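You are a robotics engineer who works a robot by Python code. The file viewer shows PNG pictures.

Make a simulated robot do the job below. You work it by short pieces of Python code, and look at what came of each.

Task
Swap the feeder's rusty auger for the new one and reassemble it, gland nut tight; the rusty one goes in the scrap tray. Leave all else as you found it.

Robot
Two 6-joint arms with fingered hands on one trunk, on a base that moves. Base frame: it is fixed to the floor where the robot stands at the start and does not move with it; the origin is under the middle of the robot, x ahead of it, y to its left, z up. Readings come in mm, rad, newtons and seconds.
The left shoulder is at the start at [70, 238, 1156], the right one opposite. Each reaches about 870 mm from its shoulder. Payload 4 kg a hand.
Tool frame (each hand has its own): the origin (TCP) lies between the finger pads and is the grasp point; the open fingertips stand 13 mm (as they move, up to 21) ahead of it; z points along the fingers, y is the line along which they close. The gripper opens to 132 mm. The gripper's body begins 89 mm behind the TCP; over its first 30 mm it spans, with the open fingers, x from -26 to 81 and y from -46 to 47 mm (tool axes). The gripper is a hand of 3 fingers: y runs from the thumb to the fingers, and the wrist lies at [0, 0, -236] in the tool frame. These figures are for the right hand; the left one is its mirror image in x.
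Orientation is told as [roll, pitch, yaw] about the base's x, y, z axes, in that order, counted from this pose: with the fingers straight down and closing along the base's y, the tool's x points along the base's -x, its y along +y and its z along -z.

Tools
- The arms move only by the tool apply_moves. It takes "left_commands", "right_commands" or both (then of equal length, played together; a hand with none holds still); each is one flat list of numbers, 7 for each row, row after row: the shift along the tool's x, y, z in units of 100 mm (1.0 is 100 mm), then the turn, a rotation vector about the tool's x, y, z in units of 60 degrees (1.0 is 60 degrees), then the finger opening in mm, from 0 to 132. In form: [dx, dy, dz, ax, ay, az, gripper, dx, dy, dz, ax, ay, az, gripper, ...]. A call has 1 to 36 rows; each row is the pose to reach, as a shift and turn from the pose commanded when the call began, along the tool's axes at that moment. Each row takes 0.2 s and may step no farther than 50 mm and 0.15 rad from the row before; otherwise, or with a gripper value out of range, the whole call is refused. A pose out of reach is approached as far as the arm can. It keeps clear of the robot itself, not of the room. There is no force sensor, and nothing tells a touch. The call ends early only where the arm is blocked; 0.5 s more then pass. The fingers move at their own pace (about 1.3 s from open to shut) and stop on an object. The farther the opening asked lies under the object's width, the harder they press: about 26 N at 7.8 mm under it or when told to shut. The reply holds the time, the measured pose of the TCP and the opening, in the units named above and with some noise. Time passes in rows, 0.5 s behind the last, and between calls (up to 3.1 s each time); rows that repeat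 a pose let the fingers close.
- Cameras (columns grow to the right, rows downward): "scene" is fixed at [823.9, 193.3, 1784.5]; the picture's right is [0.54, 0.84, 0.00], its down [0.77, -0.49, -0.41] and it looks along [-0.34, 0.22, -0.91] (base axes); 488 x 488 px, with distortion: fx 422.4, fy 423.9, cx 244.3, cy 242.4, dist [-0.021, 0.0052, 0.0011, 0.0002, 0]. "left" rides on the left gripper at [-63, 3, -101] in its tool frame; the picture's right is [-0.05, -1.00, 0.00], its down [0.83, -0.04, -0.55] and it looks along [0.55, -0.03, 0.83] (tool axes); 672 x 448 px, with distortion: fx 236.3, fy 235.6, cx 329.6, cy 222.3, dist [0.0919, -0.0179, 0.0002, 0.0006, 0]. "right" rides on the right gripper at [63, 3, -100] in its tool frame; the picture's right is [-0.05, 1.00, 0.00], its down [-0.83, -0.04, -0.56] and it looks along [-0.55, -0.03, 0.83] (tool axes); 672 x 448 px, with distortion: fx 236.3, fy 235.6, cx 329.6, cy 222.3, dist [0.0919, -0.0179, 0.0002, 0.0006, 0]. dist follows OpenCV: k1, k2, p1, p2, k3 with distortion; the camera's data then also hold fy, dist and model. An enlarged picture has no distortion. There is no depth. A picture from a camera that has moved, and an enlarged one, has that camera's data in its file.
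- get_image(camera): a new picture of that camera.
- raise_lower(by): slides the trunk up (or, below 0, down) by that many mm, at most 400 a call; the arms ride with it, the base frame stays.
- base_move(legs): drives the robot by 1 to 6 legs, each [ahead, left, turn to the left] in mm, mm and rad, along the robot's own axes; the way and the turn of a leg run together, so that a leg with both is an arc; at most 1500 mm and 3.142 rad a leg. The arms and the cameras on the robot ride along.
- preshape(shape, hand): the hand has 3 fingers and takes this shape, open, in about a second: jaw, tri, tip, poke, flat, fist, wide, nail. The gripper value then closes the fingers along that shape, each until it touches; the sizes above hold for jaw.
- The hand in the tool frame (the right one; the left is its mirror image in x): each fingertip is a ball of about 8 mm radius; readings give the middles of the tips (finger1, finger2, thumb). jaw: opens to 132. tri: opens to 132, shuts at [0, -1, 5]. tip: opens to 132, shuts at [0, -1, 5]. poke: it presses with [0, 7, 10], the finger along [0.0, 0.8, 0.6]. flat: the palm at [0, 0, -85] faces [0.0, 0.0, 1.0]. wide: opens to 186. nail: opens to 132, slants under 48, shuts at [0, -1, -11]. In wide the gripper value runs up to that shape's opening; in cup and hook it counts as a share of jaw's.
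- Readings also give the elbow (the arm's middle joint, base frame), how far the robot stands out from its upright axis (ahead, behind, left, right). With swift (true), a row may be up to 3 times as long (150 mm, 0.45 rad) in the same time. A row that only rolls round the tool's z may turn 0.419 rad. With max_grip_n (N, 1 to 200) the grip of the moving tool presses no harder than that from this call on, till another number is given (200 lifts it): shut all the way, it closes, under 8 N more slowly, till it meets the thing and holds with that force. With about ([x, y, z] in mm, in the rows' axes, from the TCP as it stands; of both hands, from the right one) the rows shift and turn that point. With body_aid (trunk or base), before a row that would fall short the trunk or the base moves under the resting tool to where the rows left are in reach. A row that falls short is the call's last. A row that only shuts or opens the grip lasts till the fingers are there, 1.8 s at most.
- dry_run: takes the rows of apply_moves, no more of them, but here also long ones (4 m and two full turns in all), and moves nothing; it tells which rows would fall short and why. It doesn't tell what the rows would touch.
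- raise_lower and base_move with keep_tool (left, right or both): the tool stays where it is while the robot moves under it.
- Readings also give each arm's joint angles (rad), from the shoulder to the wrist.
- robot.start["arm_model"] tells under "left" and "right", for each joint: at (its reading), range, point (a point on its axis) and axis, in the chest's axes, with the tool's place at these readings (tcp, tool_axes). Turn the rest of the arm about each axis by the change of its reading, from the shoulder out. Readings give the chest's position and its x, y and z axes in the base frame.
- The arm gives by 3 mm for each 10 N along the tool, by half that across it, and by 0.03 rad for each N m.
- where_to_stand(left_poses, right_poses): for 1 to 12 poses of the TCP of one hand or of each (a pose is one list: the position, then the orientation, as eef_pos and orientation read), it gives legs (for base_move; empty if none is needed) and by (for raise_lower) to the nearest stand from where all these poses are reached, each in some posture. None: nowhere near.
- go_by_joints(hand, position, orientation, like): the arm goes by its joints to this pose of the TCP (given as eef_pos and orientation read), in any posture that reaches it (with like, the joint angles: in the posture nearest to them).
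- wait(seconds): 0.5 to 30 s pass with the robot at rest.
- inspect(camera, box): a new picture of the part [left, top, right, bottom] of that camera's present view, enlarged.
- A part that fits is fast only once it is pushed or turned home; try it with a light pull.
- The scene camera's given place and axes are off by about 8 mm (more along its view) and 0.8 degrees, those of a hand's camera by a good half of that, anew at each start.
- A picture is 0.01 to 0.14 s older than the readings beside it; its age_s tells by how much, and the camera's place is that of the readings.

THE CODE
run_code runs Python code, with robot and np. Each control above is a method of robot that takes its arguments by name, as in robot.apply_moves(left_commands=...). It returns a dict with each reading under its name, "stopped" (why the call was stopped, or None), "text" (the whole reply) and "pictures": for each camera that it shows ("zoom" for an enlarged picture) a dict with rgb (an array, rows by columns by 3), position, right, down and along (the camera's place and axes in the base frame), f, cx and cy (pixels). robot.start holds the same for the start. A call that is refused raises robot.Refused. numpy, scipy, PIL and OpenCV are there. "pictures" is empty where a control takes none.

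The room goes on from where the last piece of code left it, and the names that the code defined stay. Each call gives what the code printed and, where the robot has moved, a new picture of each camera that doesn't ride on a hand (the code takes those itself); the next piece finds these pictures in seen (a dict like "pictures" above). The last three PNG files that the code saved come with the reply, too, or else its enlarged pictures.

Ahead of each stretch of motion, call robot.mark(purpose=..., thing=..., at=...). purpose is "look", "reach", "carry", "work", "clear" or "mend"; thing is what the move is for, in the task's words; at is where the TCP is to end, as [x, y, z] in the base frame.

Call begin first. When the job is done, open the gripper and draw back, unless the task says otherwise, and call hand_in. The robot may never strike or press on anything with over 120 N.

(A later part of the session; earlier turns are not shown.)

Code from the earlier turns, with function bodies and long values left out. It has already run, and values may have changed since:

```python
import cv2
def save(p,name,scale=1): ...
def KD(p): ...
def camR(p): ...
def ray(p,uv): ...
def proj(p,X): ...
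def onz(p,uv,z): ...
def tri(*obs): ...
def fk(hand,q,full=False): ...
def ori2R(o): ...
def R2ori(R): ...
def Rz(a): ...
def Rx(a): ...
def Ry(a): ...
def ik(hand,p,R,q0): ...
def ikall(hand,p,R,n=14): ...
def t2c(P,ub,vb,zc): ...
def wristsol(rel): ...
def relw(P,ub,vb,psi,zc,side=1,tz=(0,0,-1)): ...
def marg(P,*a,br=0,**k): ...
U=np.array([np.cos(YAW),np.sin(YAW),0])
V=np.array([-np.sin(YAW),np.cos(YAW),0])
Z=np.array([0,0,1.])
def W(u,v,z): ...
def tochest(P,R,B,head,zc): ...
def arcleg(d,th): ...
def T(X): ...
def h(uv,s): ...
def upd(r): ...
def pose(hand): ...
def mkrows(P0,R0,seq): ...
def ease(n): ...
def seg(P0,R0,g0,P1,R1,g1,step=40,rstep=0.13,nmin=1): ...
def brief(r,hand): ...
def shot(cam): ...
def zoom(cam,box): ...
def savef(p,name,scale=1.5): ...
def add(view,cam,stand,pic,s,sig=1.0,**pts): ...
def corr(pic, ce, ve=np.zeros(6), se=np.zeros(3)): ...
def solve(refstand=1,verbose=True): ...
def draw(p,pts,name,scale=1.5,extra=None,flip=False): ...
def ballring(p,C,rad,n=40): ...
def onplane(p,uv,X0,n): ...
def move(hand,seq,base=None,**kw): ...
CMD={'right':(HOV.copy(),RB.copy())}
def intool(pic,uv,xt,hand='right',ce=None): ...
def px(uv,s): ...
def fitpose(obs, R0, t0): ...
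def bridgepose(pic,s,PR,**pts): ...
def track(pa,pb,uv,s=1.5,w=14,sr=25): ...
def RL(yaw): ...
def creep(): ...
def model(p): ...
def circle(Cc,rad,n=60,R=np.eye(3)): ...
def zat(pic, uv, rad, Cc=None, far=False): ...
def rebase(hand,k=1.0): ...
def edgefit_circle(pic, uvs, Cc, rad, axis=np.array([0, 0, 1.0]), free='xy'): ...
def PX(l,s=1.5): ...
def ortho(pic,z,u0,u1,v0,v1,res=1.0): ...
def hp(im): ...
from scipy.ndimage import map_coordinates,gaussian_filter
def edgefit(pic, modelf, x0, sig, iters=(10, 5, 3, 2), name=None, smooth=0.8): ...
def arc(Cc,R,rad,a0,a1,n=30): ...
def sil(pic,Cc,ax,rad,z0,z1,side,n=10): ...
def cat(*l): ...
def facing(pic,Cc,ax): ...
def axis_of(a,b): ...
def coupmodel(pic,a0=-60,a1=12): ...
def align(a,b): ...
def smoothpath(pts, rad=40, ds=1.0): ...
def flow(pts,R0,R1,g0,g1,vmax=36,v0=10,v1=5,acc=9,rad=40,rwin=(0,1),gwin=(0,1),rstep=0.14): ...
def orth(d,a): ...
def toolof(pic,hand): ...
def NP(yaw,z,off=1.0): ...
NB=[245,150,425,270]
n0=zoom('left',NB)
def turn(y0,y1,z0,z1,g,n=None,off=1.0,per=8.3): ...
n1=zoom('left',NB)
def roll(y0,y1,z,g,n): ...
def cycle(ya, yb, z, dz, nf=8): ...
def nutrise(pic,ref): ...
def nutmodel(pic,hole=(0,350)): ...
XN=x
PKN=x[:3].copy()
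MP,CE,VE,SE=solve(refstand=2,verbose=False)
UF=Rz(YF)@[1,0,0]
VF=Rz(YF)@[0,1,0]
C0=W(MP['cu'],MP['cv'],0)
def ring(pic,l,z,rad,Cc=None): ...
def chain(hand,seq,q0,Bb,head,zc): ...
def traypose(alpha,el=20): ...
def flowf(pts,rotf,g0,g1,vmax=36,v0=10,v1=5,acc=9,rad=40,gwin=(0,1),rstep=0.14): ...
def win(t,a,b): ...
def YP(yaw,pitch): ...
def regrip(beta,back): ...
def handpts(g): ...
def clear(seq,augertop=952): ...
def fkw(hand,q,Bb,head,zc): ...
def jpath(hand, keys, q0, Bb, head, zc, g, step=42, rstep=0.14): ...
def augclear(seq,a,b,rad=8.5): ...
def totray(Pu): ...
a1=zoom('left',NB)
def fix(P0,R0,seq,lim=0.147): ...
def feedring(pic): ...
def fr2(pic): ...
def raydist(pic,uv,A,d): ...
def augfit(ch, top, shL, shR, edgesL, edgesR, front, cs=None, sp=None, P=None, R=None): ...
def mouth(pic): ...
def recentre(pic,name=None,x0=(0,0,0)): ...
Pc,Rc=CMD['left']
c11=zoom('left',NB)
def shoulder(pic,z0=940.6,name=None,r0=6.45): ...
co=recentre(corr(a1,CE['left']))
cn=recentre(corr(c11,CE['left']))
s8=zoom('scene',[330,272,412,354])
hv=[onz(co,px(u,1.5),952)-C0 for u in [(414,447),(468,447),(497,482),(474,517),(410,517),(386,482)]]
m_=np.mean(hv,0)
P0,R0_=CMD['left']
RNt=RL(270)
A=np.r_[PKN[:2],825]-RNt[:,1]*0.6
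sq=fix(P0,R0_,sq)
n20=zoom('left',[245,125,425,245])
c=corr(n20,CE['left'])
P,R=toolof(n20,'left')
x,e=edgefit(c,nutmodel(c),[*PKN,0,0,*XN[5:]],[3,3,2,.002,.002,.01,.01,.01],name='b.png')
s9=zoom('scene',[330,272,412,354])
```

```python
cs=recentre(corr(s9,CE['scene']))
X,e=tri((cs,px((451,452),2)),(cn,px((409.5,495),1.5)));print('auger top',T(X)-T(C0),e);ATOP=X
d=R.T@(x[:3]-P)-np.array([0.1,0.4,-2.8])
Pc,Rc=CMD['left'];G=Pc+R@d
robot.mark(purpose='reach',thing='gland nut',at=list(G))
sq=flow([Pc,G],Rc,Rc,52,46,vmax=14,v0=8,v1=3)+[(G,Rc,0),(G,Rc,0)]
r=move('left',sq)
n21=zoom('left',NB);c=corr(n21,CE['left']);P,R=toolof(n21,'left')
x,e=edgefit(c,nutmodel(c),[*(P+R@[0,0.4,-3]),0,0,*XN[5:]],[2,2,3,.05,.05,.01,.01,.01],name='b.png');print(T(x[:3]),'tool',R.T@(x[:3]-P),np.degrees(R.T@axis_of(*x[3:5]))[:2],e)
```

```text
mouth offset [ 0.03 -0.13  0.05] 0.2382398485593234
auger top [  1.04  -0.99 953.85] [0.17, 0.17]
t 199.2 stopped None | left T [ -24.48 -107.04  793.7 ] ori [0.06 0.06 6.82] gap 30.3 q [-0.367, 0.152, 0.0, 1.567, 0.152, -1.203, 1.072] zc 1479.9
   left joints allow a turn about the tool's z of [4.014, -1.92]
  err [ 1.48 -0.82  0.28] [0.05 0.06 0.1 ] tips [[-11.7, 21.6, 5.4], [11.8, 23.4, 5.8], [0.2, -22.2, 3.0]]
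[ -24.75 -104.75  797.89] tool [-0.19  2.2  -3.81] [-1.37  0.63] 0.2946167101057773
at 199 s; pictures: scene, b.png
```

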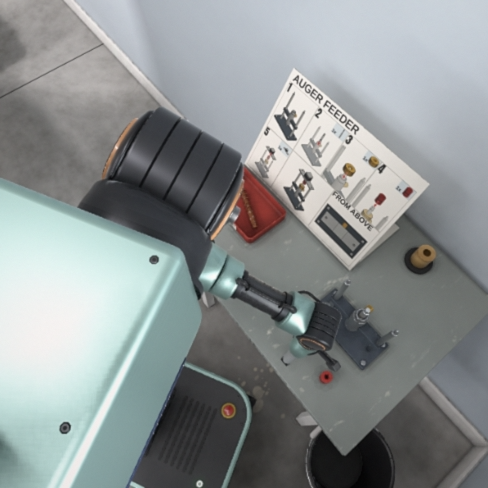

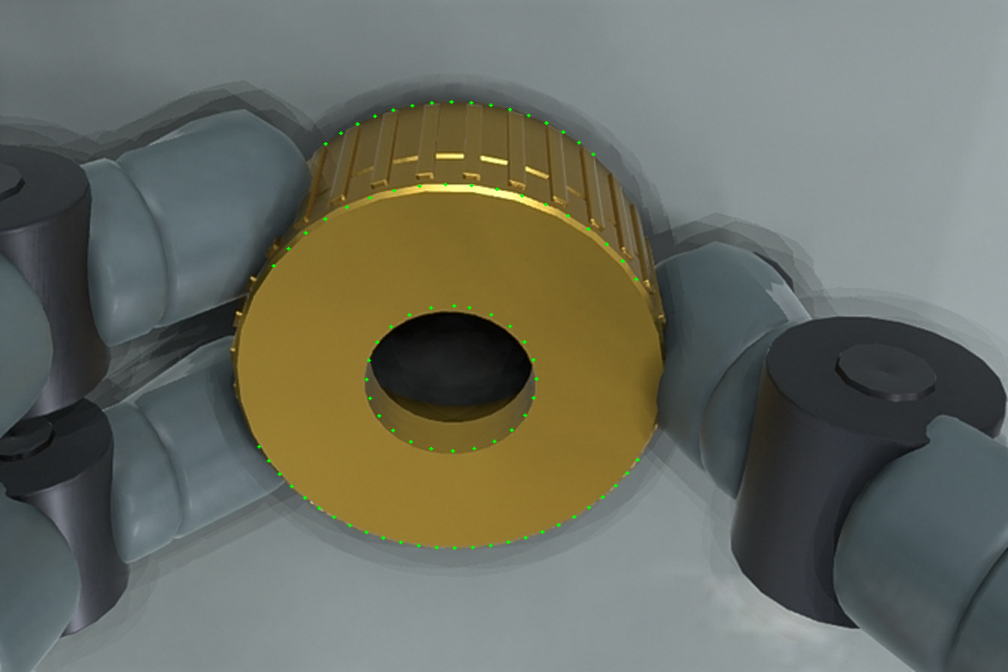

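```python
nt_t=R.T@(x[:3]-P)
Pm=0.5*(P+pose('left')[0]);CMD['left']=(CMD['left'][0]+0.6*(Pm-CMD['left'][0]),CMD['left'][1])
P0,R0_=CMD['left'];R1_=RL(318);A=C0+Z*983-R1_@np.r_[nt_t[:2],0]
robot.mark(purpose='carry',thing='gland nut, onto the barrel',at=list(A-Z*63))
sq=flow([P0,np.r_[P0[:2],990],A+Z*7,A],R0_,R1_,0,0,rad=[85,8],v0=6,v1=5,rwin=(0.45,1.0));sq=fix(P0,R0_,sq)
print([T(p).round().tolist() for p,_,_ in sq],clear([(p,R,32) for p,R,g in sq]))
r=move('left',sq)
n22=zoom('left',[230,110,440,250]);n23=zoom('left',NB)
def nutinhand(pic,name=None,g=None,hole=(0,350)):
    c=corr(pic,CE['left']);P,R=toolof(pic,'left')
    x,e=edgefit(c,nutmodel(c,hole),[*(P+R@(nt_t if g is None else g)),0,0,*XN[5:]],[2,2,3,.05,.05,.01,.01,.01],name=name)
    t,a=R.T@(x[:3]-P),R.T@axis_of(*x[3:5]);print('nut in hand',t,np.degrees(a[:2]),round(e,2));return t,a
nt_t,na_t=nutinhand(n23,'b.png')
c=corr(n22,CE['left']);q=recentre(c,'a.png');P,R=toolof(n22,'left');P=P+q['position']-c['position']
print('nut off axis',T(P+R@nt_t)-T(C0),'tilt',np.degrees((R@na_t)[:2]))
```

```text
[[-25.0, -107.0, 800.0], [-25.0, -107.0, 811.0], [-25.0, -107.0, 830.0], [-25.0, -107.0, 856.0], [-25.0, -107.0, 890.0], [-25.0, -106.0, 926.0], [-22.0, -97.0, 960.0], [-18.0, -83.0, 978.0], [-13.0, -65.0, 987.0], [-7.0, -45.0, 990.0], [-1.0, -23.0, 990.0], [5.0, -5.0, 990.0], [9.0, 9.0, 990.0], [11.0, 16.0, 988.0], [11.0, 17.0, 983.0]] {'postL': 15.0, 'postR': 29.4, 'barrel': 51.9, 'nut': -1.7, 'coup': 53.7, 'auger': 24.2}
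t 202.6 stopped None | left T [ 11.58  17.12 984.1 ] ori [ 0.06 -0.11 54.72] gap 30.3 q [-0.22, 0.649, 0.0, 1.93, 0.63, -1.637, 2.122] zc 1479.4
   left joints allow a turn about the tool's z of [5.061, -0.873]
  err [0.62 0.17 1.1 ] [ 0.13 -0.02 -0.  ] tips [[-11.7, 21.6, 5.4], [11.8, 23.4, 5.8], [0.2, -22.2, 3.0]]
nut in hand [-0.04  2.4  -4.02] [0.27 1.69] 0.23
mouth offset [-0.32  0.35 -2.93] 0.25146381552311886
nut off axis [ -1.23   0.33 989.92] tilt [-1.61  0.78]
at 203 s; pictures: scene, b.png, a.png
```

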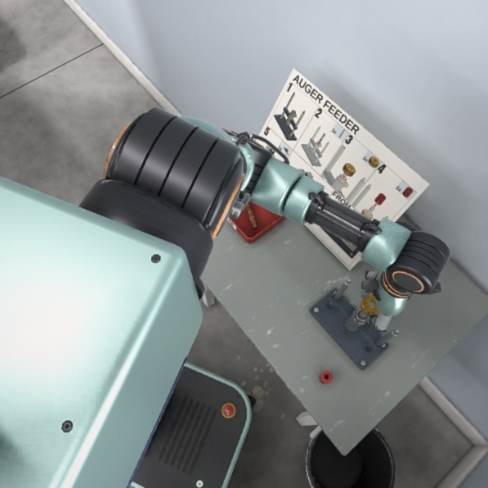

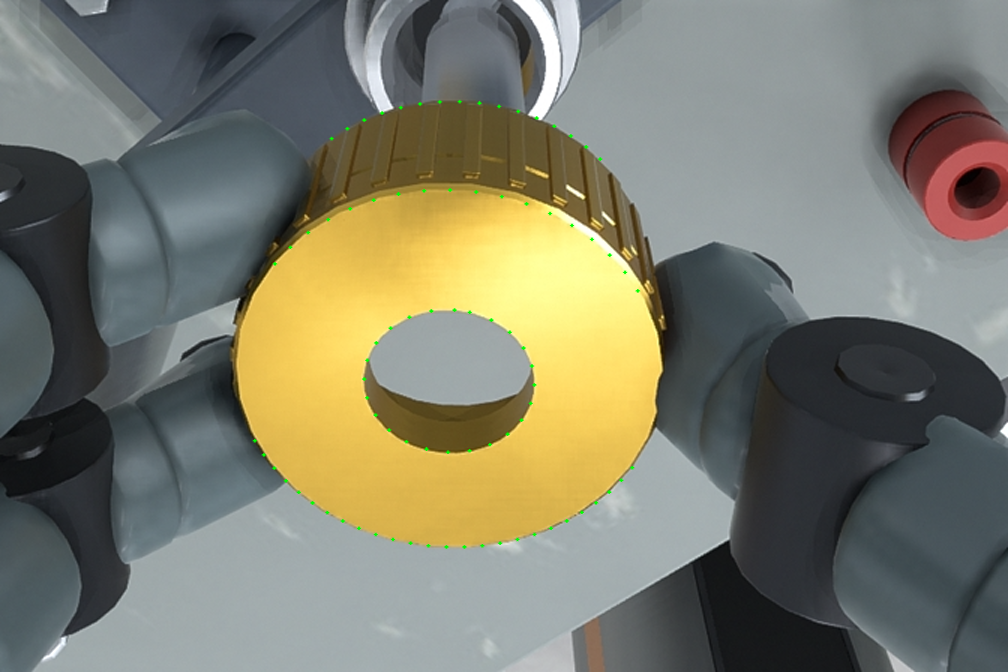

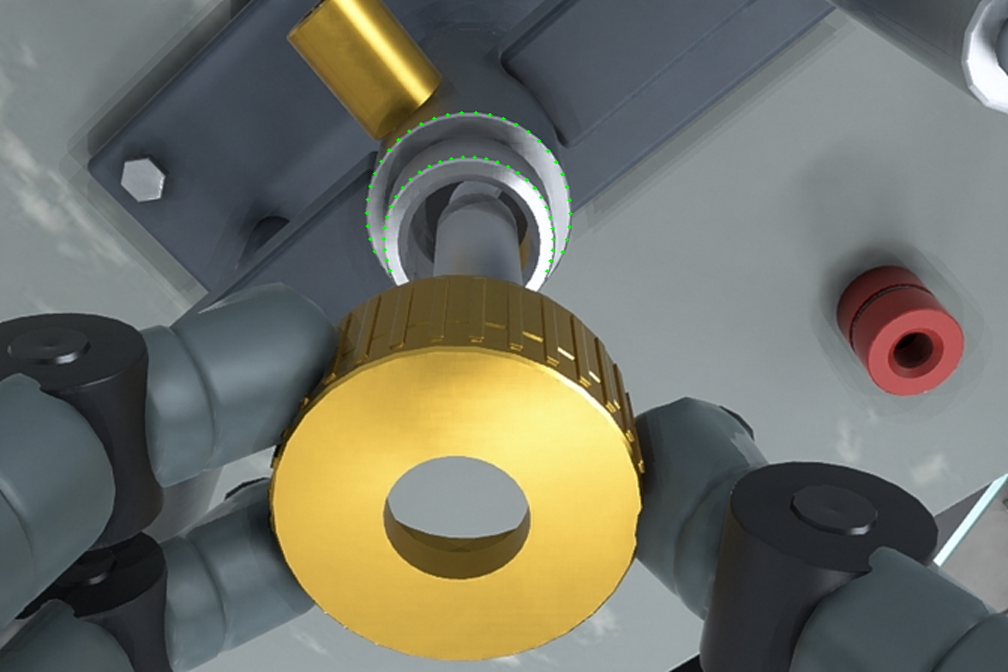

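```python
def locate(pic,hand='left',name=None,model=mouth):
    c=corr(pic,CE[hand]);P,R=toolof(pic,hand);dz=0.5*(pose(hand)[0][2]-P[2])
    c['position']=c['position']+Z*dz;P=P+Z*dz
    x,e=edgefit(c,model(c),[0,0,0],[2,2,0.02],name=name);c['position']=c['position']-x;print('loc',x,round(e,2))
    return c,P-x,R
q,P,R=locate(n22)
print('TCP',T(P),'cmd',T(CMD['left'][0]),'nut off axis',T(P+R@nt_t)-T(C0),'tilt',np.degrees((R@na_t)[:2]))
print('bolt',T(onz(q,px((143,180),1.5),MP['zb']))-T(model(MP)['bBL']))
print('shaft',[T(onz(q,px(u,1.5),925))-T(C0) for u in [(435,262),(521,262)]])
```

```text
loc [ 0.    0.84 -0.  ] 0.25
TCP [  9.6   16.88 983.54] cmd [ 10.95  17.02 983.  ] nut off axis [ -1.6   -0.12 987.55] tilt [-1.61  0.78]
bolt [ 0.21 -0.08  0.  ]
shaft [array([ -2.06,   5.1 , 925.  ]), array([  7.61,  -2.74, 925.  ])]
at 203 s; pictures: none, as the robot has not moved
```

```python
Pc,Rc=CMD['left'];CMD['left']=(P.copy(),R.copy());Pc,Rc=CMD['left']
def NQ(yaw,ztop,dxy=(0,0)):
    R_=RL(yaw);R_=align(R_@na_t,Z)@R_
    return C0+U*dxy[0]+V*dxy[1]+Z*ztop-R_@nt_t,R_
sq=[(*NQ(y,z,d),0) for y,z,d in [(319,983,(0.9,-0.9)),(320,975,(0.9,-0.9)),(321,967,(0.9,-0.9)),(322,960,(0.9,-0.9)),(322,954,(0.9,-0.9)),(322,948,(0.8,-0.8)),(322,942,(0.4,-0.4)),(322,936,(0,0)),(322,931,(0,0)),(322,927,(0,0)),(322,924,(0,0))]]
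r=move('left',sq)
n24=zoom('left',NB);save(n24,'b.png',1.5);t_,a_=nutinhand(n24,hole=(-70,70))
```

```text
t 205.0 stopped None | left T [ 11.37  17.94 920.  ] ori [ 1.83  0.06 58.9 ] gap 29.1 q [-0.183, 0.48, 0.0, 1.738, 0.445, -1.553, 2.058] zc 1479.4
   left joints allow a turn about the tool's z of [5.061, -0.873]
  err [0.08 0.77 0.09] [0.25 0.02 0.18] tips [[-11.7, 21.6, 5.4], [11.5, 22.0, 4.8], [0.2, -22.5, 3.4]]
nut in hand [ 0.01  1.59 -3.66] [-0.31  0.86] 0.22
at 205 s; pictures: scene, b.png
```

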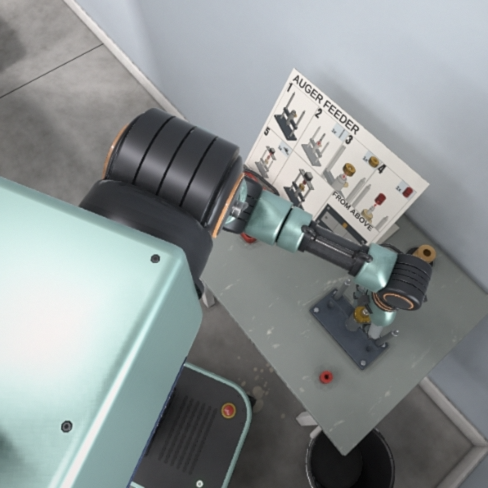

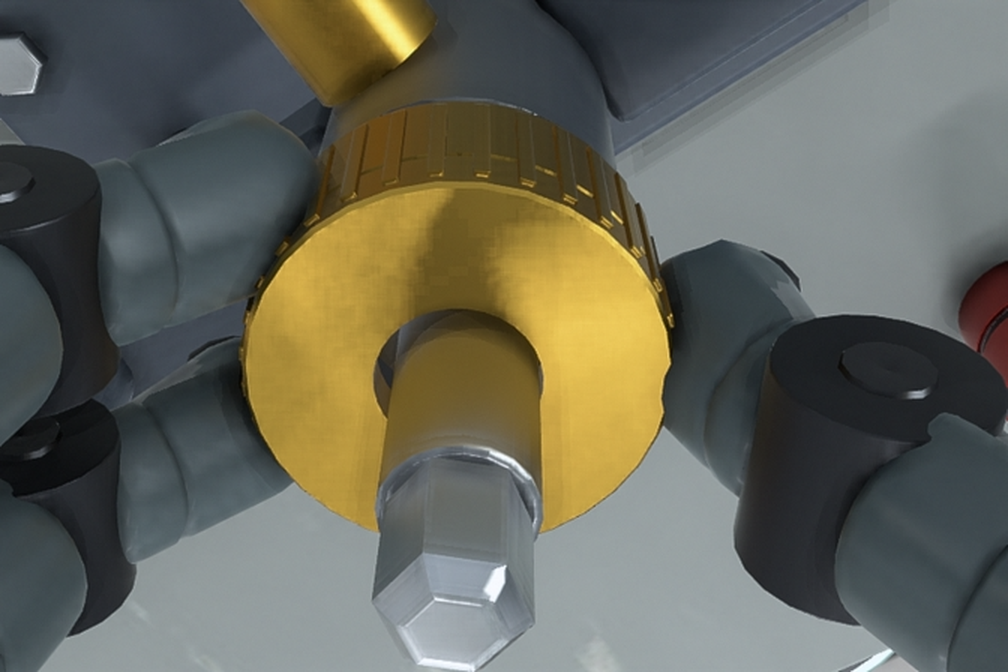

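```python
nt_t,na_t=np.array([0,1.4,-3.7]),np.array([0,0.008,-1.]);na_t/=np.linalg.norm(na_t)
robot.mark(purpose='work',thing='gland nut, screw on',at=list(NQ(217,921)[0]))
s=np.cumsum(np.r_[0.5,np.ones(12),0.5]);s/=s[-1]
sq=[(*NQ(322,922.5),0),(*NQ(322,921.5),0)]+[(*NQ(322-105*t,921.5-0.7*t),0) for t in s]
r=move('left',sq)
m1=zoom('left',NB);save(m1,'b.png',1.5)
def nutheight(pic,ref=None,name=None):
    # nut top height from the nut in the camera frame and the feeder seen in a wider picture
    c=corr(pic,CE['left']);P,R=toolof(pic,'left')
    def nm(x):
        Cc=x[:3];R_=facing(c,Cc,Z)
        return cat(arc(Cc-Z*0.5,R_,XN[5],115,150,10),arc(Cc-Z*0.5,R_,XN[5],210,245,10),arc(Cc,R_,XN[7],-60,60,14),arc(Cc-Z*XN[6],R_,XN[5]+0.2,-40,40,16))
    x,e=edgefit(c,nm,P+R@np.array([0,0.8,-3.]),[2,2,2],name=name)
    return x,c
def boltpx(pic,X):
    im=np.asarray(pic['rgb']).astype(float).mean(2);u0,v0=proj(pic,X)[0];w=38
    x0,y0=int(max(u0-w,0)),int(max(v0-w,0));pat=im[y0:int(v0+w),x0:int(u0+w)]
    m=(pat>0.5*(np.median(pat)+np.percentile(pat,97))).astype(np.uint8);n,lab,st,cen=cv2.connectedComponentsWithStats(m)
    k=1+np.argmax(st[1:,4]);return cen[k]+[x0,y0]
def rise(pic,name=None):
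    x,c=nutheight(pic,name=name);Bw=model(MP)['bFL'];uv=boltpx(c,Bw)
    # shift of the camera: nut centre on the axis, bolt on its ray -> height
    dxy=C0[:2]-x[:2];o,d=ray(c,uv);o=o+np.r_[dxy,0]
    t=((Bw-o)[:2]@d[:2])/(d[:2]@d[:2]);zb=(o+t*d)[2]
    return round(x[2]+(Bw[2]-zb),2),round(x[2],2)
print('at start',rise(n0),'now',rise(m1,'a.png'))
```

```text
t 208.7 stopped None | left T [  9.58  19.05 917.9 ] ori [  0.34   0.06 -46.24] gap 28.5 q [-0.208, 0.51, 0.0, 1.742, 0.494, -1.504, 0.229] zc 1479.4
   left joints allow a turn about the tool's z of [3.142, -2.793]
  err [1.09 1.38 0.81] [-0.04  0.12  0.04] tips [[-12.1, 21.0, 5.0], [11.5, 22.0, 4.8], [0.2, -22.5, 3.4]]
at start (np.float64(916.57), np.float64(916.51)) now (np.float64(920.92), np.float64(921.26))
at 209 s; pictures: scene, b.png, a.png
```

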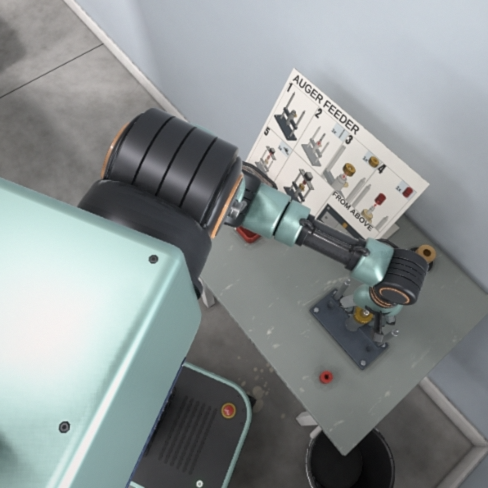

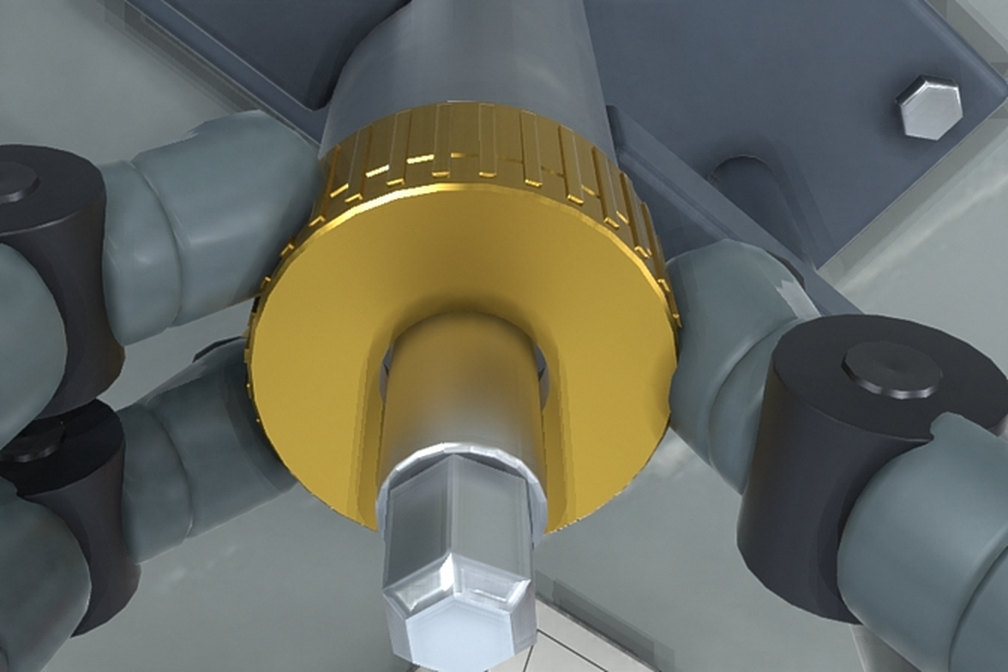

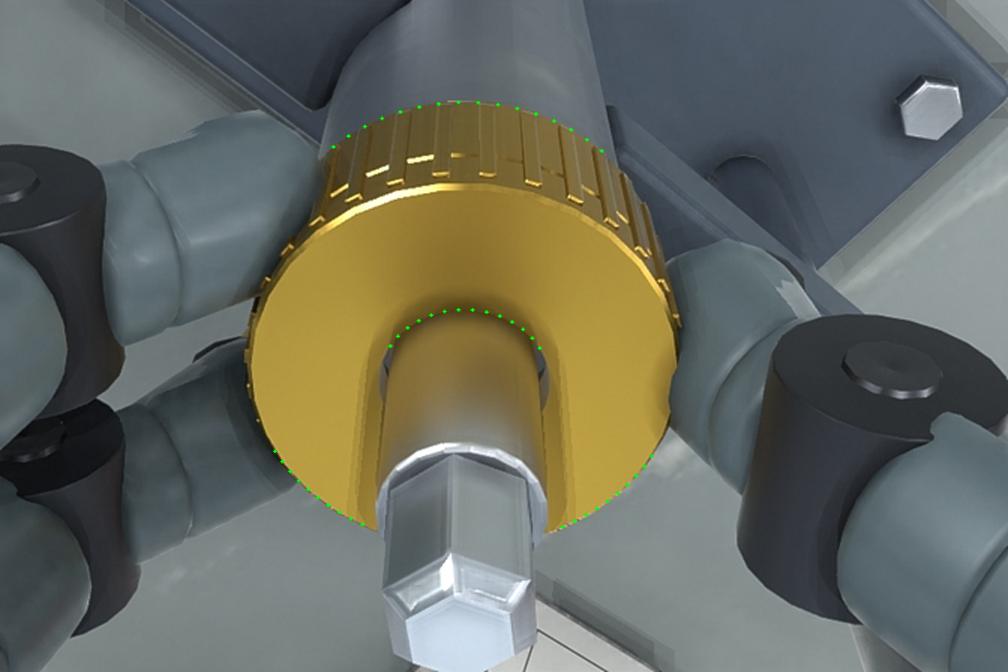

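```python
Pm=0.5*(toolof(m1,'left')[0]+pose('left')[0]);CMD['left']=(CMD['left'][0]+0.6*(Pm-CMD['left'][0]),CMD['left'][1])
TS=1;H=[920.92]
def NP(yaw,z,off=0): R=RL(yaw);return C0+[0,0,z]-R[:,1]*off,R
def tcycle(z,dz,nf=7):
    P0,R0_=CMD['left']
    return [(P0,R0_,44),(*NP(217,z),44)]+roll(217,323,z,44,6)+[(*NP(323,z),0),(*NP(323,z+dz),0)]+roll(323,217,z+dz,0,nf)
for k in range(3):
    z=H[-1]-2.8
    robot.mark(purpose='work',thing='gland nut, screw on',at=list(NP(217,z-0.8)[0]))
    r=move('left',tcycle(z,-0.8));TS+=1
    mk=zoom('left',NB);hh=rise(mk);H.append(hh[0]);print('stroke',TS,hh)
    if not(0.2<H[-2]-H[-1]<1.1): break
save(mk,'b.png',1.5);_=creep()
```

```text
t 214.1 stopped None | left T [  8.75  17.94 917.  ] ori [ -0.17   0.06 -45.95] gap 29.6 q [-0.197, 0.508, 0.0, 1.728, 0.499, -1.513, 0.227] zc 1479.3
   left joints allow a turn about the tool's z of [3.142, -2.793]
  err [-0.6  -0.76 -0.32] [-0.08  0.16  0.33] tips [[-12.1, 21.0, 5.0], [12.2, 21.2, 5.3], [-0.1, -24.6, 4.1]]
stroke 2 (np.float64(919.29), np.float64(921.39))
bridge [[1.0, -0.2], [1.3, 0.3], [0.2, -0.1], [0.3, -0.1], [-0.5, -0.4]] 34.3
at 214 s; pictures: scene, b.png
```

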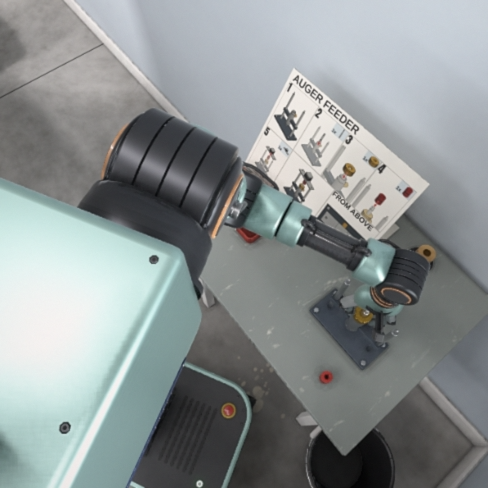

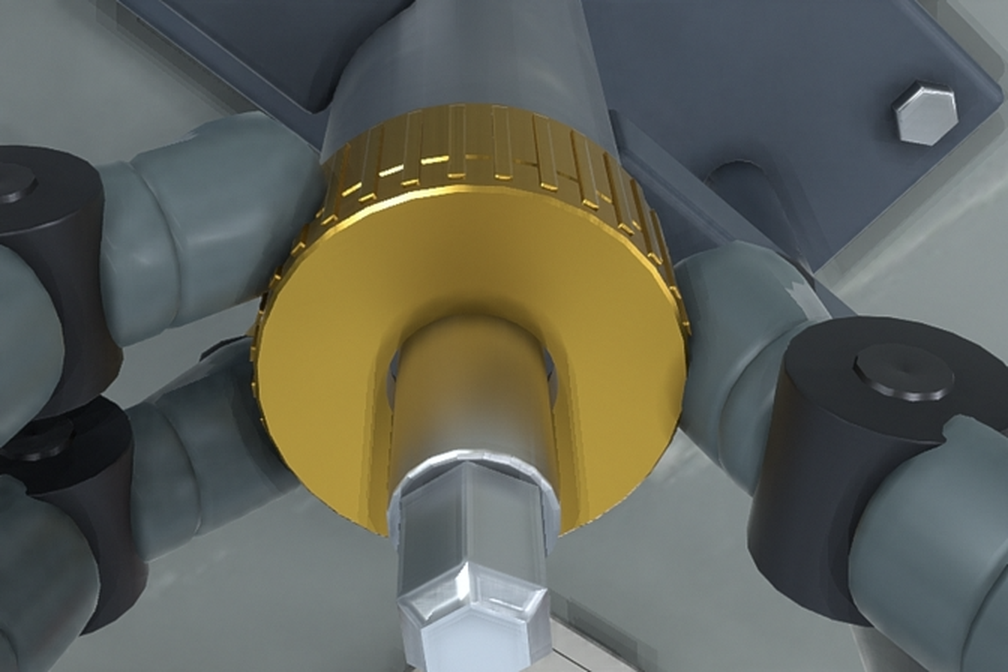

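```python
def sink(pic,ref):
    a=track(ref,pic,(465,186),w=30,sr=14);b=track(ref,pic,(462,455),w=34,sr=45)
    return round(1.5*(b[0][1]-a[0][1]),1),np.round([a[1],b[1]],2).tolist(),(1.5*a[0]).round(1).tolist()
SK=[0,sink(mk,m1)[0]];print(sink(mk,m1));MK=[m1,mk]
for k in range(4):
    z=917.9-0.59*(TS-1)
    robot.mark(purpose='work',thing='gland nut, screw on',at=list(NP(217,z-0.7)[0]))
    r=move('left',tcycle(z,-0.7));TS+=1
    mk=zoom('left',NB);sk=sink(mk,m1);SK.append(sk[0]);MK.append(mk);print('stroke',TS,sk,rise(mk))
    if not(2<SK[-1]-SK[-2]<9): break
save(mk,'b.png',1.5);_=creep()
```

```text
(np.float64(5.3), [0.96, 0.97], [14.5, 1.4])
t 219.5 stopped None | left T [  9.04  17.8  916.2 ] ori [ -0.17   0.23 -46.35] gap 30.9 q [-0.197, 0.501, 0.0, 1.728, 0.487, -1.515, 0.22] zc 1479.8
   left joints allow a turn about the tool's z of [3.142, -2.793]
  err [-0.3  -0.86 -0.41] [ 0.05  0.28 -0.07] tips [[-12.1, 21.0, 5.0], [12.1, 22.4, 5.5], [0.2, -22.0, 2.9]]
stroke 3 (np.float64(9.8), [0.83, 0.98], [-14.1, 8.5]) (np.float64(919.35), np.float64(920.84))
t 225.5 stopped None | left T [  9.22  19.39 915.1 ] ori [ -0.17  -0.06 -46.24] gap 31.3 q [-0.197, 0.504, 0.0, 1.723, 0.497, -1.51, 0.218] zc 1479.9
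   left joints allow a turn about the tool's z of [3.142, -2.793]
  err [-0.3   0.74 -0.92] [-0.16  0.08  0.04] tips [[-11.8, 22.4, 3.9], [12.1, 22.4, 5.5], [0.2, -22.0, 2.9]]
stroke 4 (np.float64(14.0), [0.93, 0.97], [-5.4, 6.4]) (np.float64(919.77), np.float64(920.63))
t 230.9 stopped None | left T [  9.14  19.6  914.6 ] ori [  0.    -0.06 -46.24] gap 30.3 q [-0.201, 0.506, 0.0, 1.724, 0.497, -1.504, 0.22] zc 1479.8
   left joints allow a turn about the tool's z of [3.142, -2.793]
  err [-0.4   0.94 -0.83] [-0.04 -0.04  0.04] tips [[-11.8, 22.4, 3.9], [12.1, 22.4, 5.5], [0.3, -22.4, 4.1]]
stroke 5 (np.float64(20.0), [0.89, 0.97], [13.3, 1.6]) (np.float64(919.06), np.float64(919.92))
t 236.6 stopped None | left T [  9.77  18.93 914.2 ] ori [ -0.17  -0.11 -46.12] gap 31.3 q [-0.194, 0.501, 0.0, 1.721, 0.49, -1.51, 0.22] zc 1478.5
   left joints allow a turn about the tool's z of [3.142, -2.793]
  err [ 0.3   0.34 -0.64] [-0.2   0.04  0.16] tips [[-11.8, 20.5, 4.8], [12.4, 20.7, 5.2], [-0.1, -24.7, 3.1]]
stroke 6 (np.float64(19.2), [0.76, 0.97], [-2.9, 14.8]) (np.float64(918.31), np.float64(919.99))
bridge [[1.0, -0.2], [1.3, 0.2], [0.2, -0.0], [0.3, -0.1], [-1.2, 0.6]] 34.3
at 237 s; pictures: scene, b.png
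```

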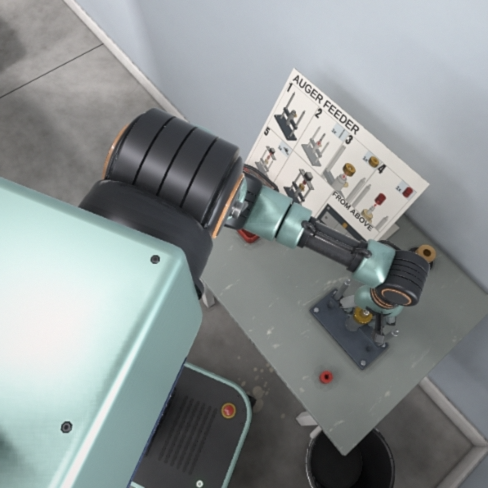

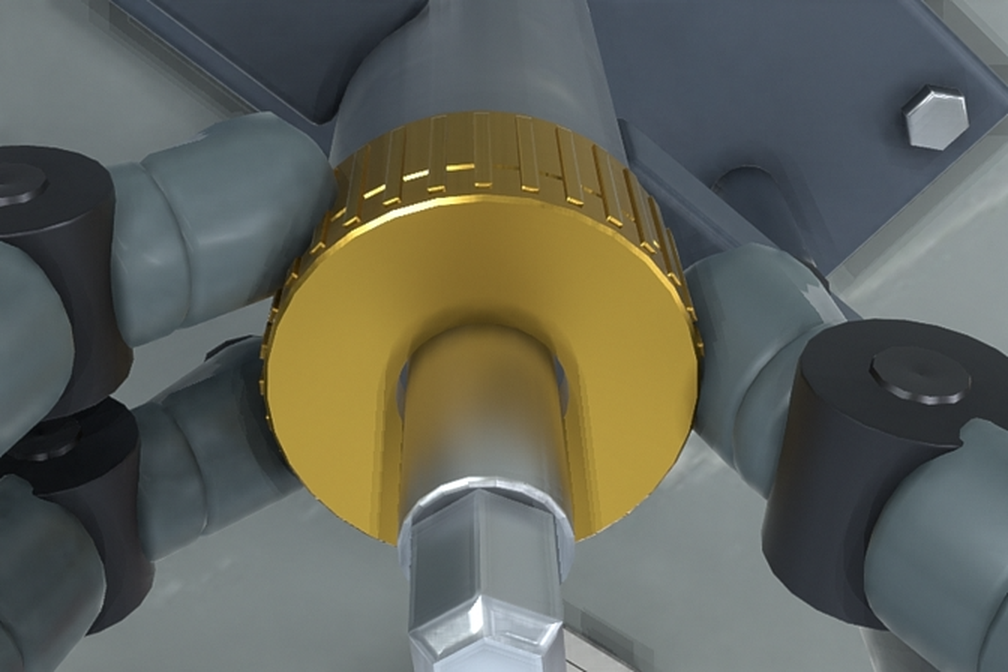

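```python
def apexes(pic):
    im=gaussian_filter(np.asarray(pic['rgb']).astype(float),(0.6,1.5,0));cols=np.arange(270,370)
    gold=im[...,0]-im[...,2];ys=[]
    for x_ in cols:
        g=gold[40:110,x_];k=np.argmax(g>25);ys.append(40+k-1+(25-g[k-1])/(g[k]-g[k-1]))
    p=np.polyfit(cols,ys,2);xa=-p[1]/2/p[0];ya=np.polyval(p,xa)
    cols=np.arange(int(xa)-24,int(xa)+20);ys=[];gr=im.mean(2)
    for x_ in cols:
        g=np.diff(gr[280:345,x_]);k=np.argmax(g[1:-1]*(np.arange(len(g)-2)<np.argmin(g)))+1;ys.append(280+k+0.5+0.5*(g[k-1]-g[k+1])/(g[k-1]-2*g[k]+g[k+1]))
    p=np.polyfit(cols,ys,2);xb=-p[1]/2/p[0];yb=np.polyval(p,xb)
    return round(1.5*(yb-ya),1),round(1.5*ya,1),round(1.5*yb,1)
def ribphase(pic):
    # angular phase of the knurl in the camera's frame
    x,c=nutheight(pic);R_=facing(c,x,Z);t=np.radians(np.arange(-36,36,0.25));gr=np.asarray(pic['rgb']).astype(float).mean(2);pr=0
    for dz in (6,8,10,12,14):
        uv=proj(c,x-Z*dz+(R_@np.array([19.4*np.cos(t),19.4*np.sin(t),0*t])).T);pr=pr+map_coordinates(gr,[uv[:,1],uv[:,0]],order=1)
    pr=np.abs(pr-gaussian_filter(pr,6));return round(np.degrees(np.angle(np.sum(pr*np.hanning(len(t))*np.exp(30j*t))))/30,1)
print([apexes(p) for p in MK]);print([ribphase(p) for p in MK],ribphase(n24),ribphase(n0),ribphase(n1))
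D=[apexes(MK[-1])[0]]
def tstroke(z,dz=-0.5):
    P0,R0_=CMD['left']
    robot.mark(purpose='work',thing='gland nut, screw tight',at=list(NP(217,z+dz)[0]))
    move('left',[(P0,R0_,44),(*NP(217,z),44)]+roll(217,323,z,44,6)+[(*NP(323,z),0)])
    pa=zoom('left',NB)
    move('left',[(*NP(323,z+dz),0)]+roll(323,217,z+dz,0,8))
    pb=zoom('left',NB);return pa,pb
for k in range(3):
    z=915.4-0.5*k
    robot.mark(purpose='work',thing='gland nut, screw on',at=list(NP(217,z-0.6)[0]))
    r=move('left',tcycle(z,-0.6));TS+=1
    mk=zoom('left',NB);MK.append(mk);D.append(apexes(mk)[0]);print('stroke',TS,apexes(mk),ribphase(mk),rise(mk))
    if not(2<D[-1]-D[-2]<10): break
save(mk,'b.png',1.5);_=creep()
```

```text
[(np.float64(341.4), np.float64(101.0), np.float64(442.4)), (np.float64(346.0), np.float64(102.7), np.float64(448.7)), (np.float64(355.5), np.float64(105.3), np.float64(460.8)), (np.float64(357.3), np.float64(105.4), np.float64(462.6)), (np.float64(361.9), np.float64(102.6), np.float64(464.5)), (np.float64(365.8), np.float64(110.5), np.float64(476.2))]
[np.float64(-3.2), np.float64(4.3), np.float64(-0.4), np.float64(-2.6), np.float64(3.7), np.float64(0.4)] -4.6 -3.8 -1.8
t 242.1 stopped None | left T [  9.23  18.59 913.8 ] ori [ -0.23  -0.11 -46.12] gap 30.3 q [-0.194, 0.499, 0.0, 1.719, 0.49, -1.51, 0.218] zc 1480.1
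   left joints allow a turn about the tool's z of [3.142, -2.793]
  err [-0.2  -0.06 -1.  ] [-0.24  0.09  0.16] tips [[-12.2, 21.1, 4.6], [11.7, 21.5, 4.8], [0.2, -24.7, 4.0]]
stroke 7 (np.float64(368.3), np.float64(109.5), np.float64(477.9)) -4.5 (np.float64(917.84), np.float64(919.68))
t 247.5 stopped None | left T [  8.5   17.46 914.  ] ori [ -0.29   0.23 -46.01] gap 30.3 q [-0.195, 0.497, 0.0, 1.721, 0.483, -1.511, 0.223] zc 1480.1
   left joints allow a turn about the tool's z of [3.142, -2.793]
  err [-0.8  -1.26 -0.3 ] [-0.03  0.37  0.27] tips [[-11.4, 21.9, 5.4], [11.7, 21.5, 4.8], [-0.2, -23.2, 4.1]]
stroke 8 (np.float64(373.8), np.float64(103.0), np.float64(476.8)) 6.0 (np.float64(917.33), np.float64(919.54))
t 252.9 stopped None | left T [  8.66  17.14 913.7 ] ori [ -0.23   0.   -46.07] gap 30.3 q [-0.197, 0.499, 0.0, 1.717, 0.49, -1.504, 0.22] zc 1480.2
   left joints allow a turn about the tool's z of [3.142, -2.793]
  err [-0.6  -1.56 -0.1 ] [-0.16  0.17  0.21] tips [[-11.6, 21.6, 5.1], [12.0, 21.9, 3.8], [-0.1, -22.3, 3.9]]
stroke 9 (np.float64(375.6), np.float64(106.4), np.float64(482.0)) 0.8 (np.float64(917.06), np.float64(917.15))
bridge [[1.2, -0.3], [0.1, 0.9], [0.1, -0.1], [0.1, 0.1], [-0.2, -0.2]] 34.3
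at 253 s; pictures: scene, b.png
```

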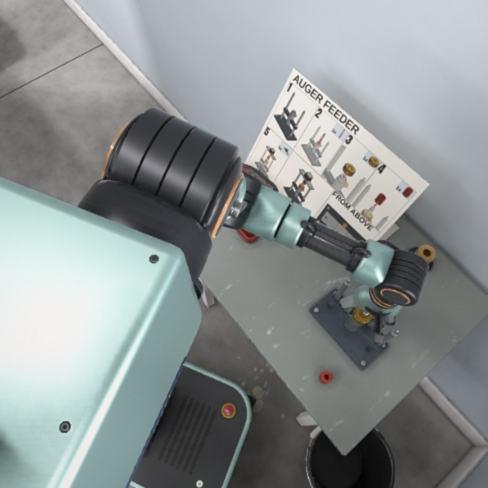

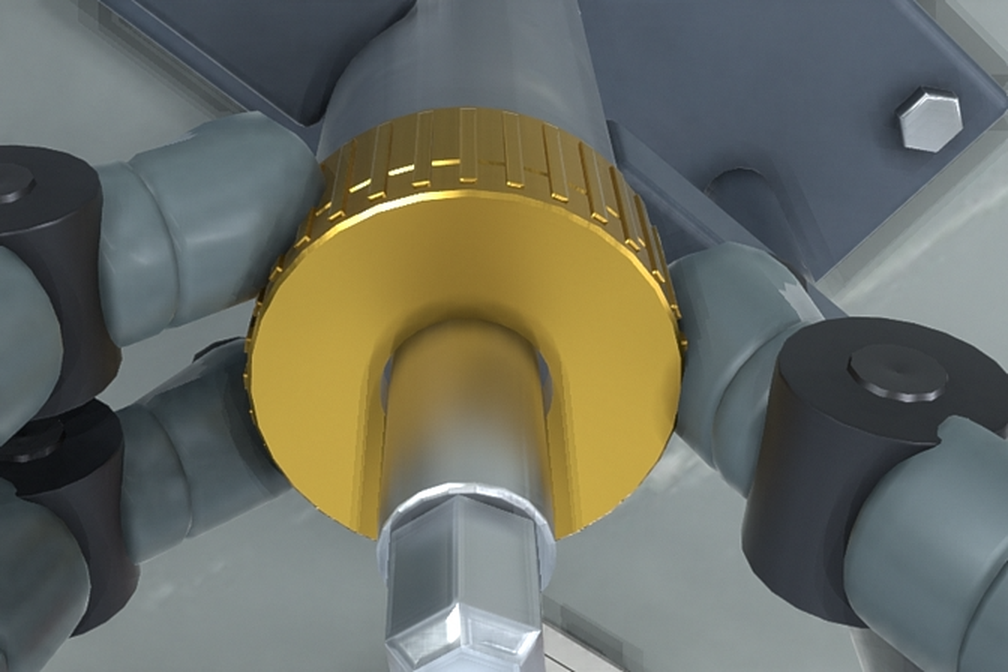

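```python
pa,pb=tstroke(914.0);TS+=1;MK.append(pb)
print('stroke',TS,'ribs before/after',ribphase(pa),ribphase(pb),apexes(pb),rise(pb))
save(pa,'a.png',1.5);save(pb,'b.png',1.5)
```

```text
t 256.8 stopped None | left T [ 10.95  18.7  911.9 ] ori [-0.17  0.23 60.05] gap 31.1 q [-0.192, 0.497, 0.0, 1.714, 0.492, -1.508, 2.068] zc 1478.6
   left joints allow a turn about the tool's z of [5.061, -0.873]
  err [ 1.5   0.24 -2.1 ] [-0.28 -0.03  0.33] tips [[-11.9, 23.1, 5.8], [11.7, 22.1, 4.8], [0.1, -24.3, 4.8]]
t 259.0 stopped None | left T [  9.69  18.23 911.7 ] ori [ -0.34   0.06 -46.01] gap 31.1 q [-0.194, 0.496, 0.0, 1.712, 0.485, -1.506, 0.216] zc 1478.5
   left joints allow a turn about the tool's z of [3.142, -2.793]
  err [ 0.3  -0.36 -1.8 ] [-0.2   0.29  0.27] tips [[-12.1, 21.3, 4.2], [11.9, 21.2, 3.9], [-0.1, -23.3, 2.8]]
stroke 10 ribs before/after 4.7 -1.6 (np.float64(383.6), np.float64(107.9), np.float64(491.6)) (np.float64(916.71), np.float64(917.07))
at 259 s; pictures: scene, a.png, b.png
```

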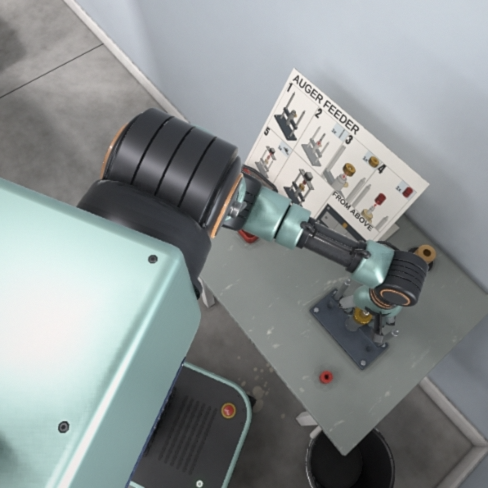

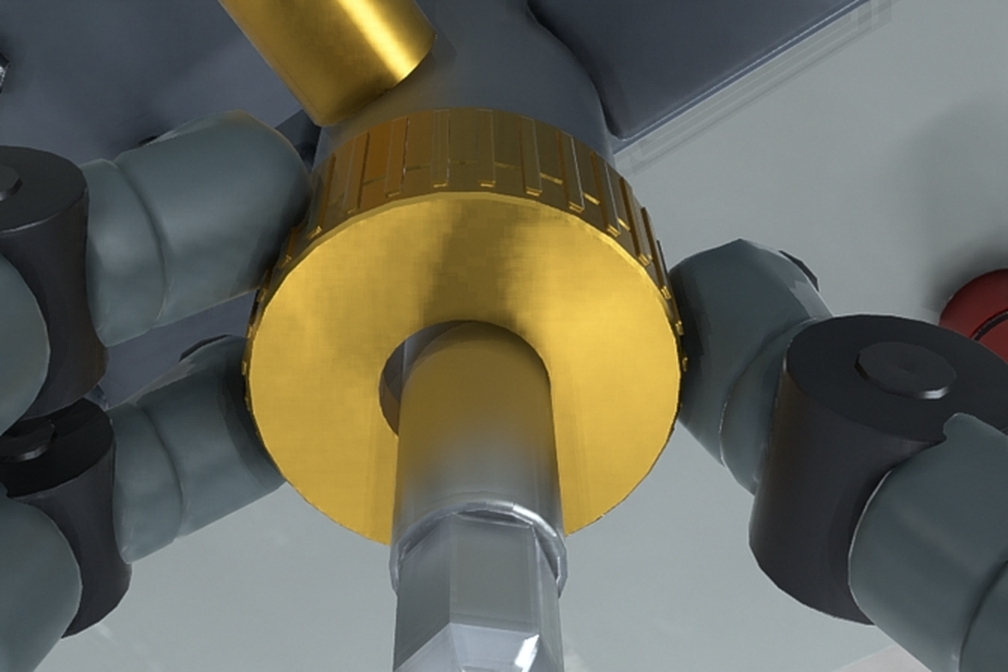

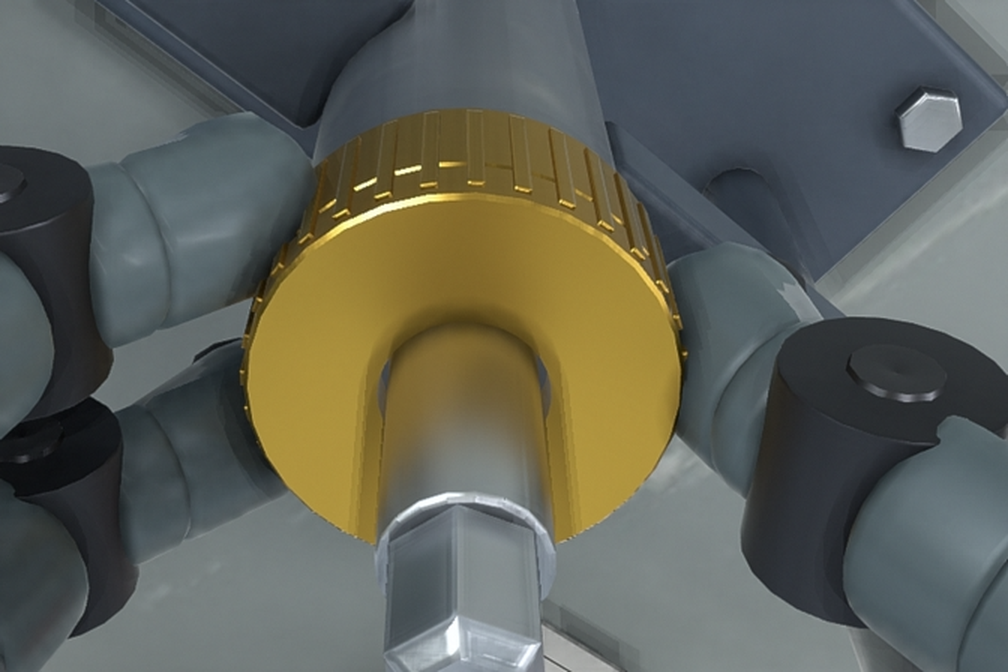

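```python
pa,pb=tstroke(914.2,-0.4);TS+=1;MK.append(pb)
print('stroke',TS,'ribs before/after',ribphase(pa),ribphase(pb),apexes(pb),rise(pb))
save(pa,'a.png',1.5);save(pb,'b.png',1.5)
```

```text
t 262.7 stopped None | left T [  9.98  19.01 913.8 ] ori [-0.11  0.23 60.05] gap 29.2 q [-0.195, 0.501, 0.0, 1.719, 0.494, -1.506, 2.072] zc 1479.5
   left joints allow a turn about the tool's z of [5.061, -0.873]
  err [ 0.5   0.44 -0.4 ] [-0.26  0.02  0.33] tips [[-12.1, 22.1, 4.9], [11.8, 21.3, 4.8], [0.5, -24.0, 2.7]]
t 265.0 stopped None | left T [  2.52  25.18 911.7 ] ori [ -0.4    1.26 -45.44] gap 25.1 q [-0.197, 0.506, 0.0, 1.712, 0.475, -1.51, 0.229] zc 1478.8
   left joints allow a turn about the tool's z of [3.142, -2.793]
  err [-7.6   5.74 -2.1 ] [0.63 1.17 0.85] tips [[-11.6, 26.3, 5.2], [11.8, 7.1, 0.9], [0.0, -19.5, 2.9]]
stroke 11 ribs before/after 1.0 2.4 (np.float64(453.9), np.float64(51.0), np.float64(504.9)) (np.float64(930.83), np.float64(915.05))
at 265 s; pictures: scene, a.png, b.png
```

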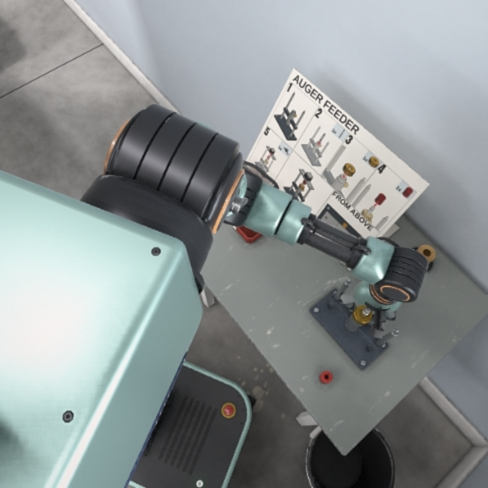

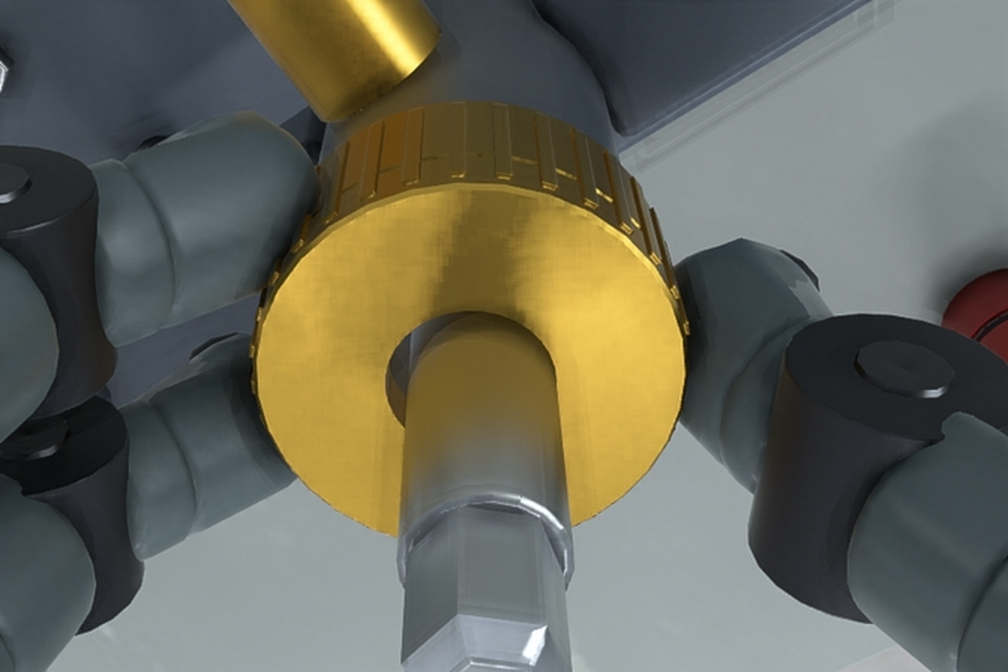

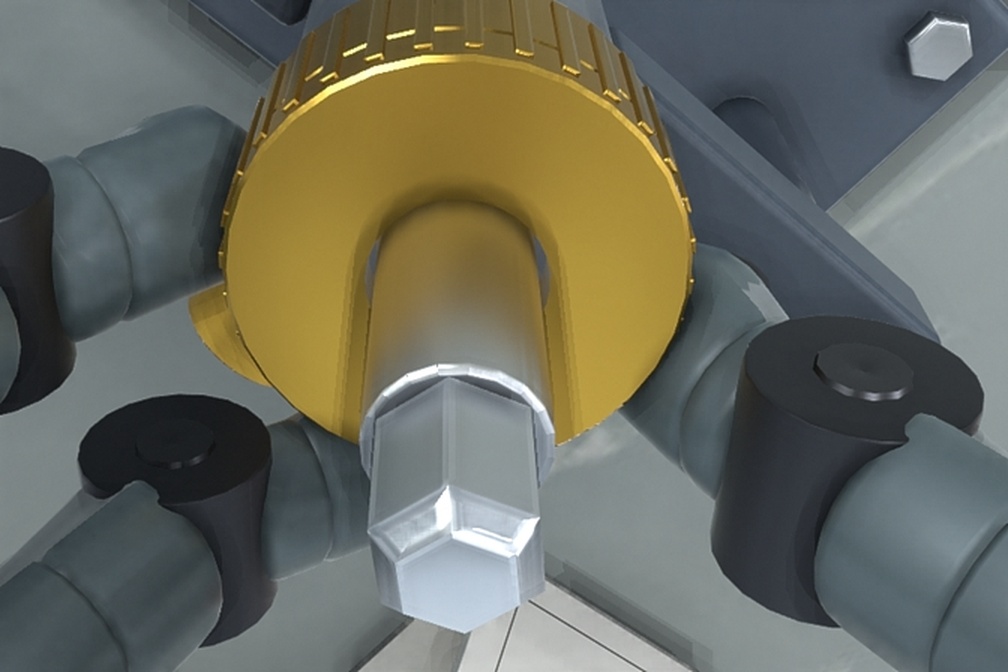

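```python
P0,R0_=CMD['left']
r=move('left',[(P0,R0_,36),(P0,R0_,46)])
pc=zoom('left',NB);save(pc,'b.png',1.5);print(ribphase(pc),apexes(pc),rise(pc),'start',rise(n0))
save(shot('left'),'a.png',1.5)
```

```text
t 266.9 stopped None | left T [  9.11  20.21 913.4 ] ori [ -0.17  -0.17 -46.01] gap 47.6 q [-0.195, 0.501, 0.0, 1.717, 0.494, -1.504, 0.22] zc 1479.2
   left joints allow a turn about the tool's z of [3.142, -2.793]
  err [-0.5   1.54 -0.4 ] [-0.24  0.    0.27] tips [[-11.7, 30.9, 4.9], [11.4, 32.1, 4.7], [0.0, -31.3, 3.0]]
-3.2 (np.float64(376.1), np.float64(99.7), np.float64(475.8)) (np.float64(917.14), np.float64(917.86)) start (np.float64(916.57), np.float64(916.51))
at 267 s; pictures: scene, b.png, a.png
```

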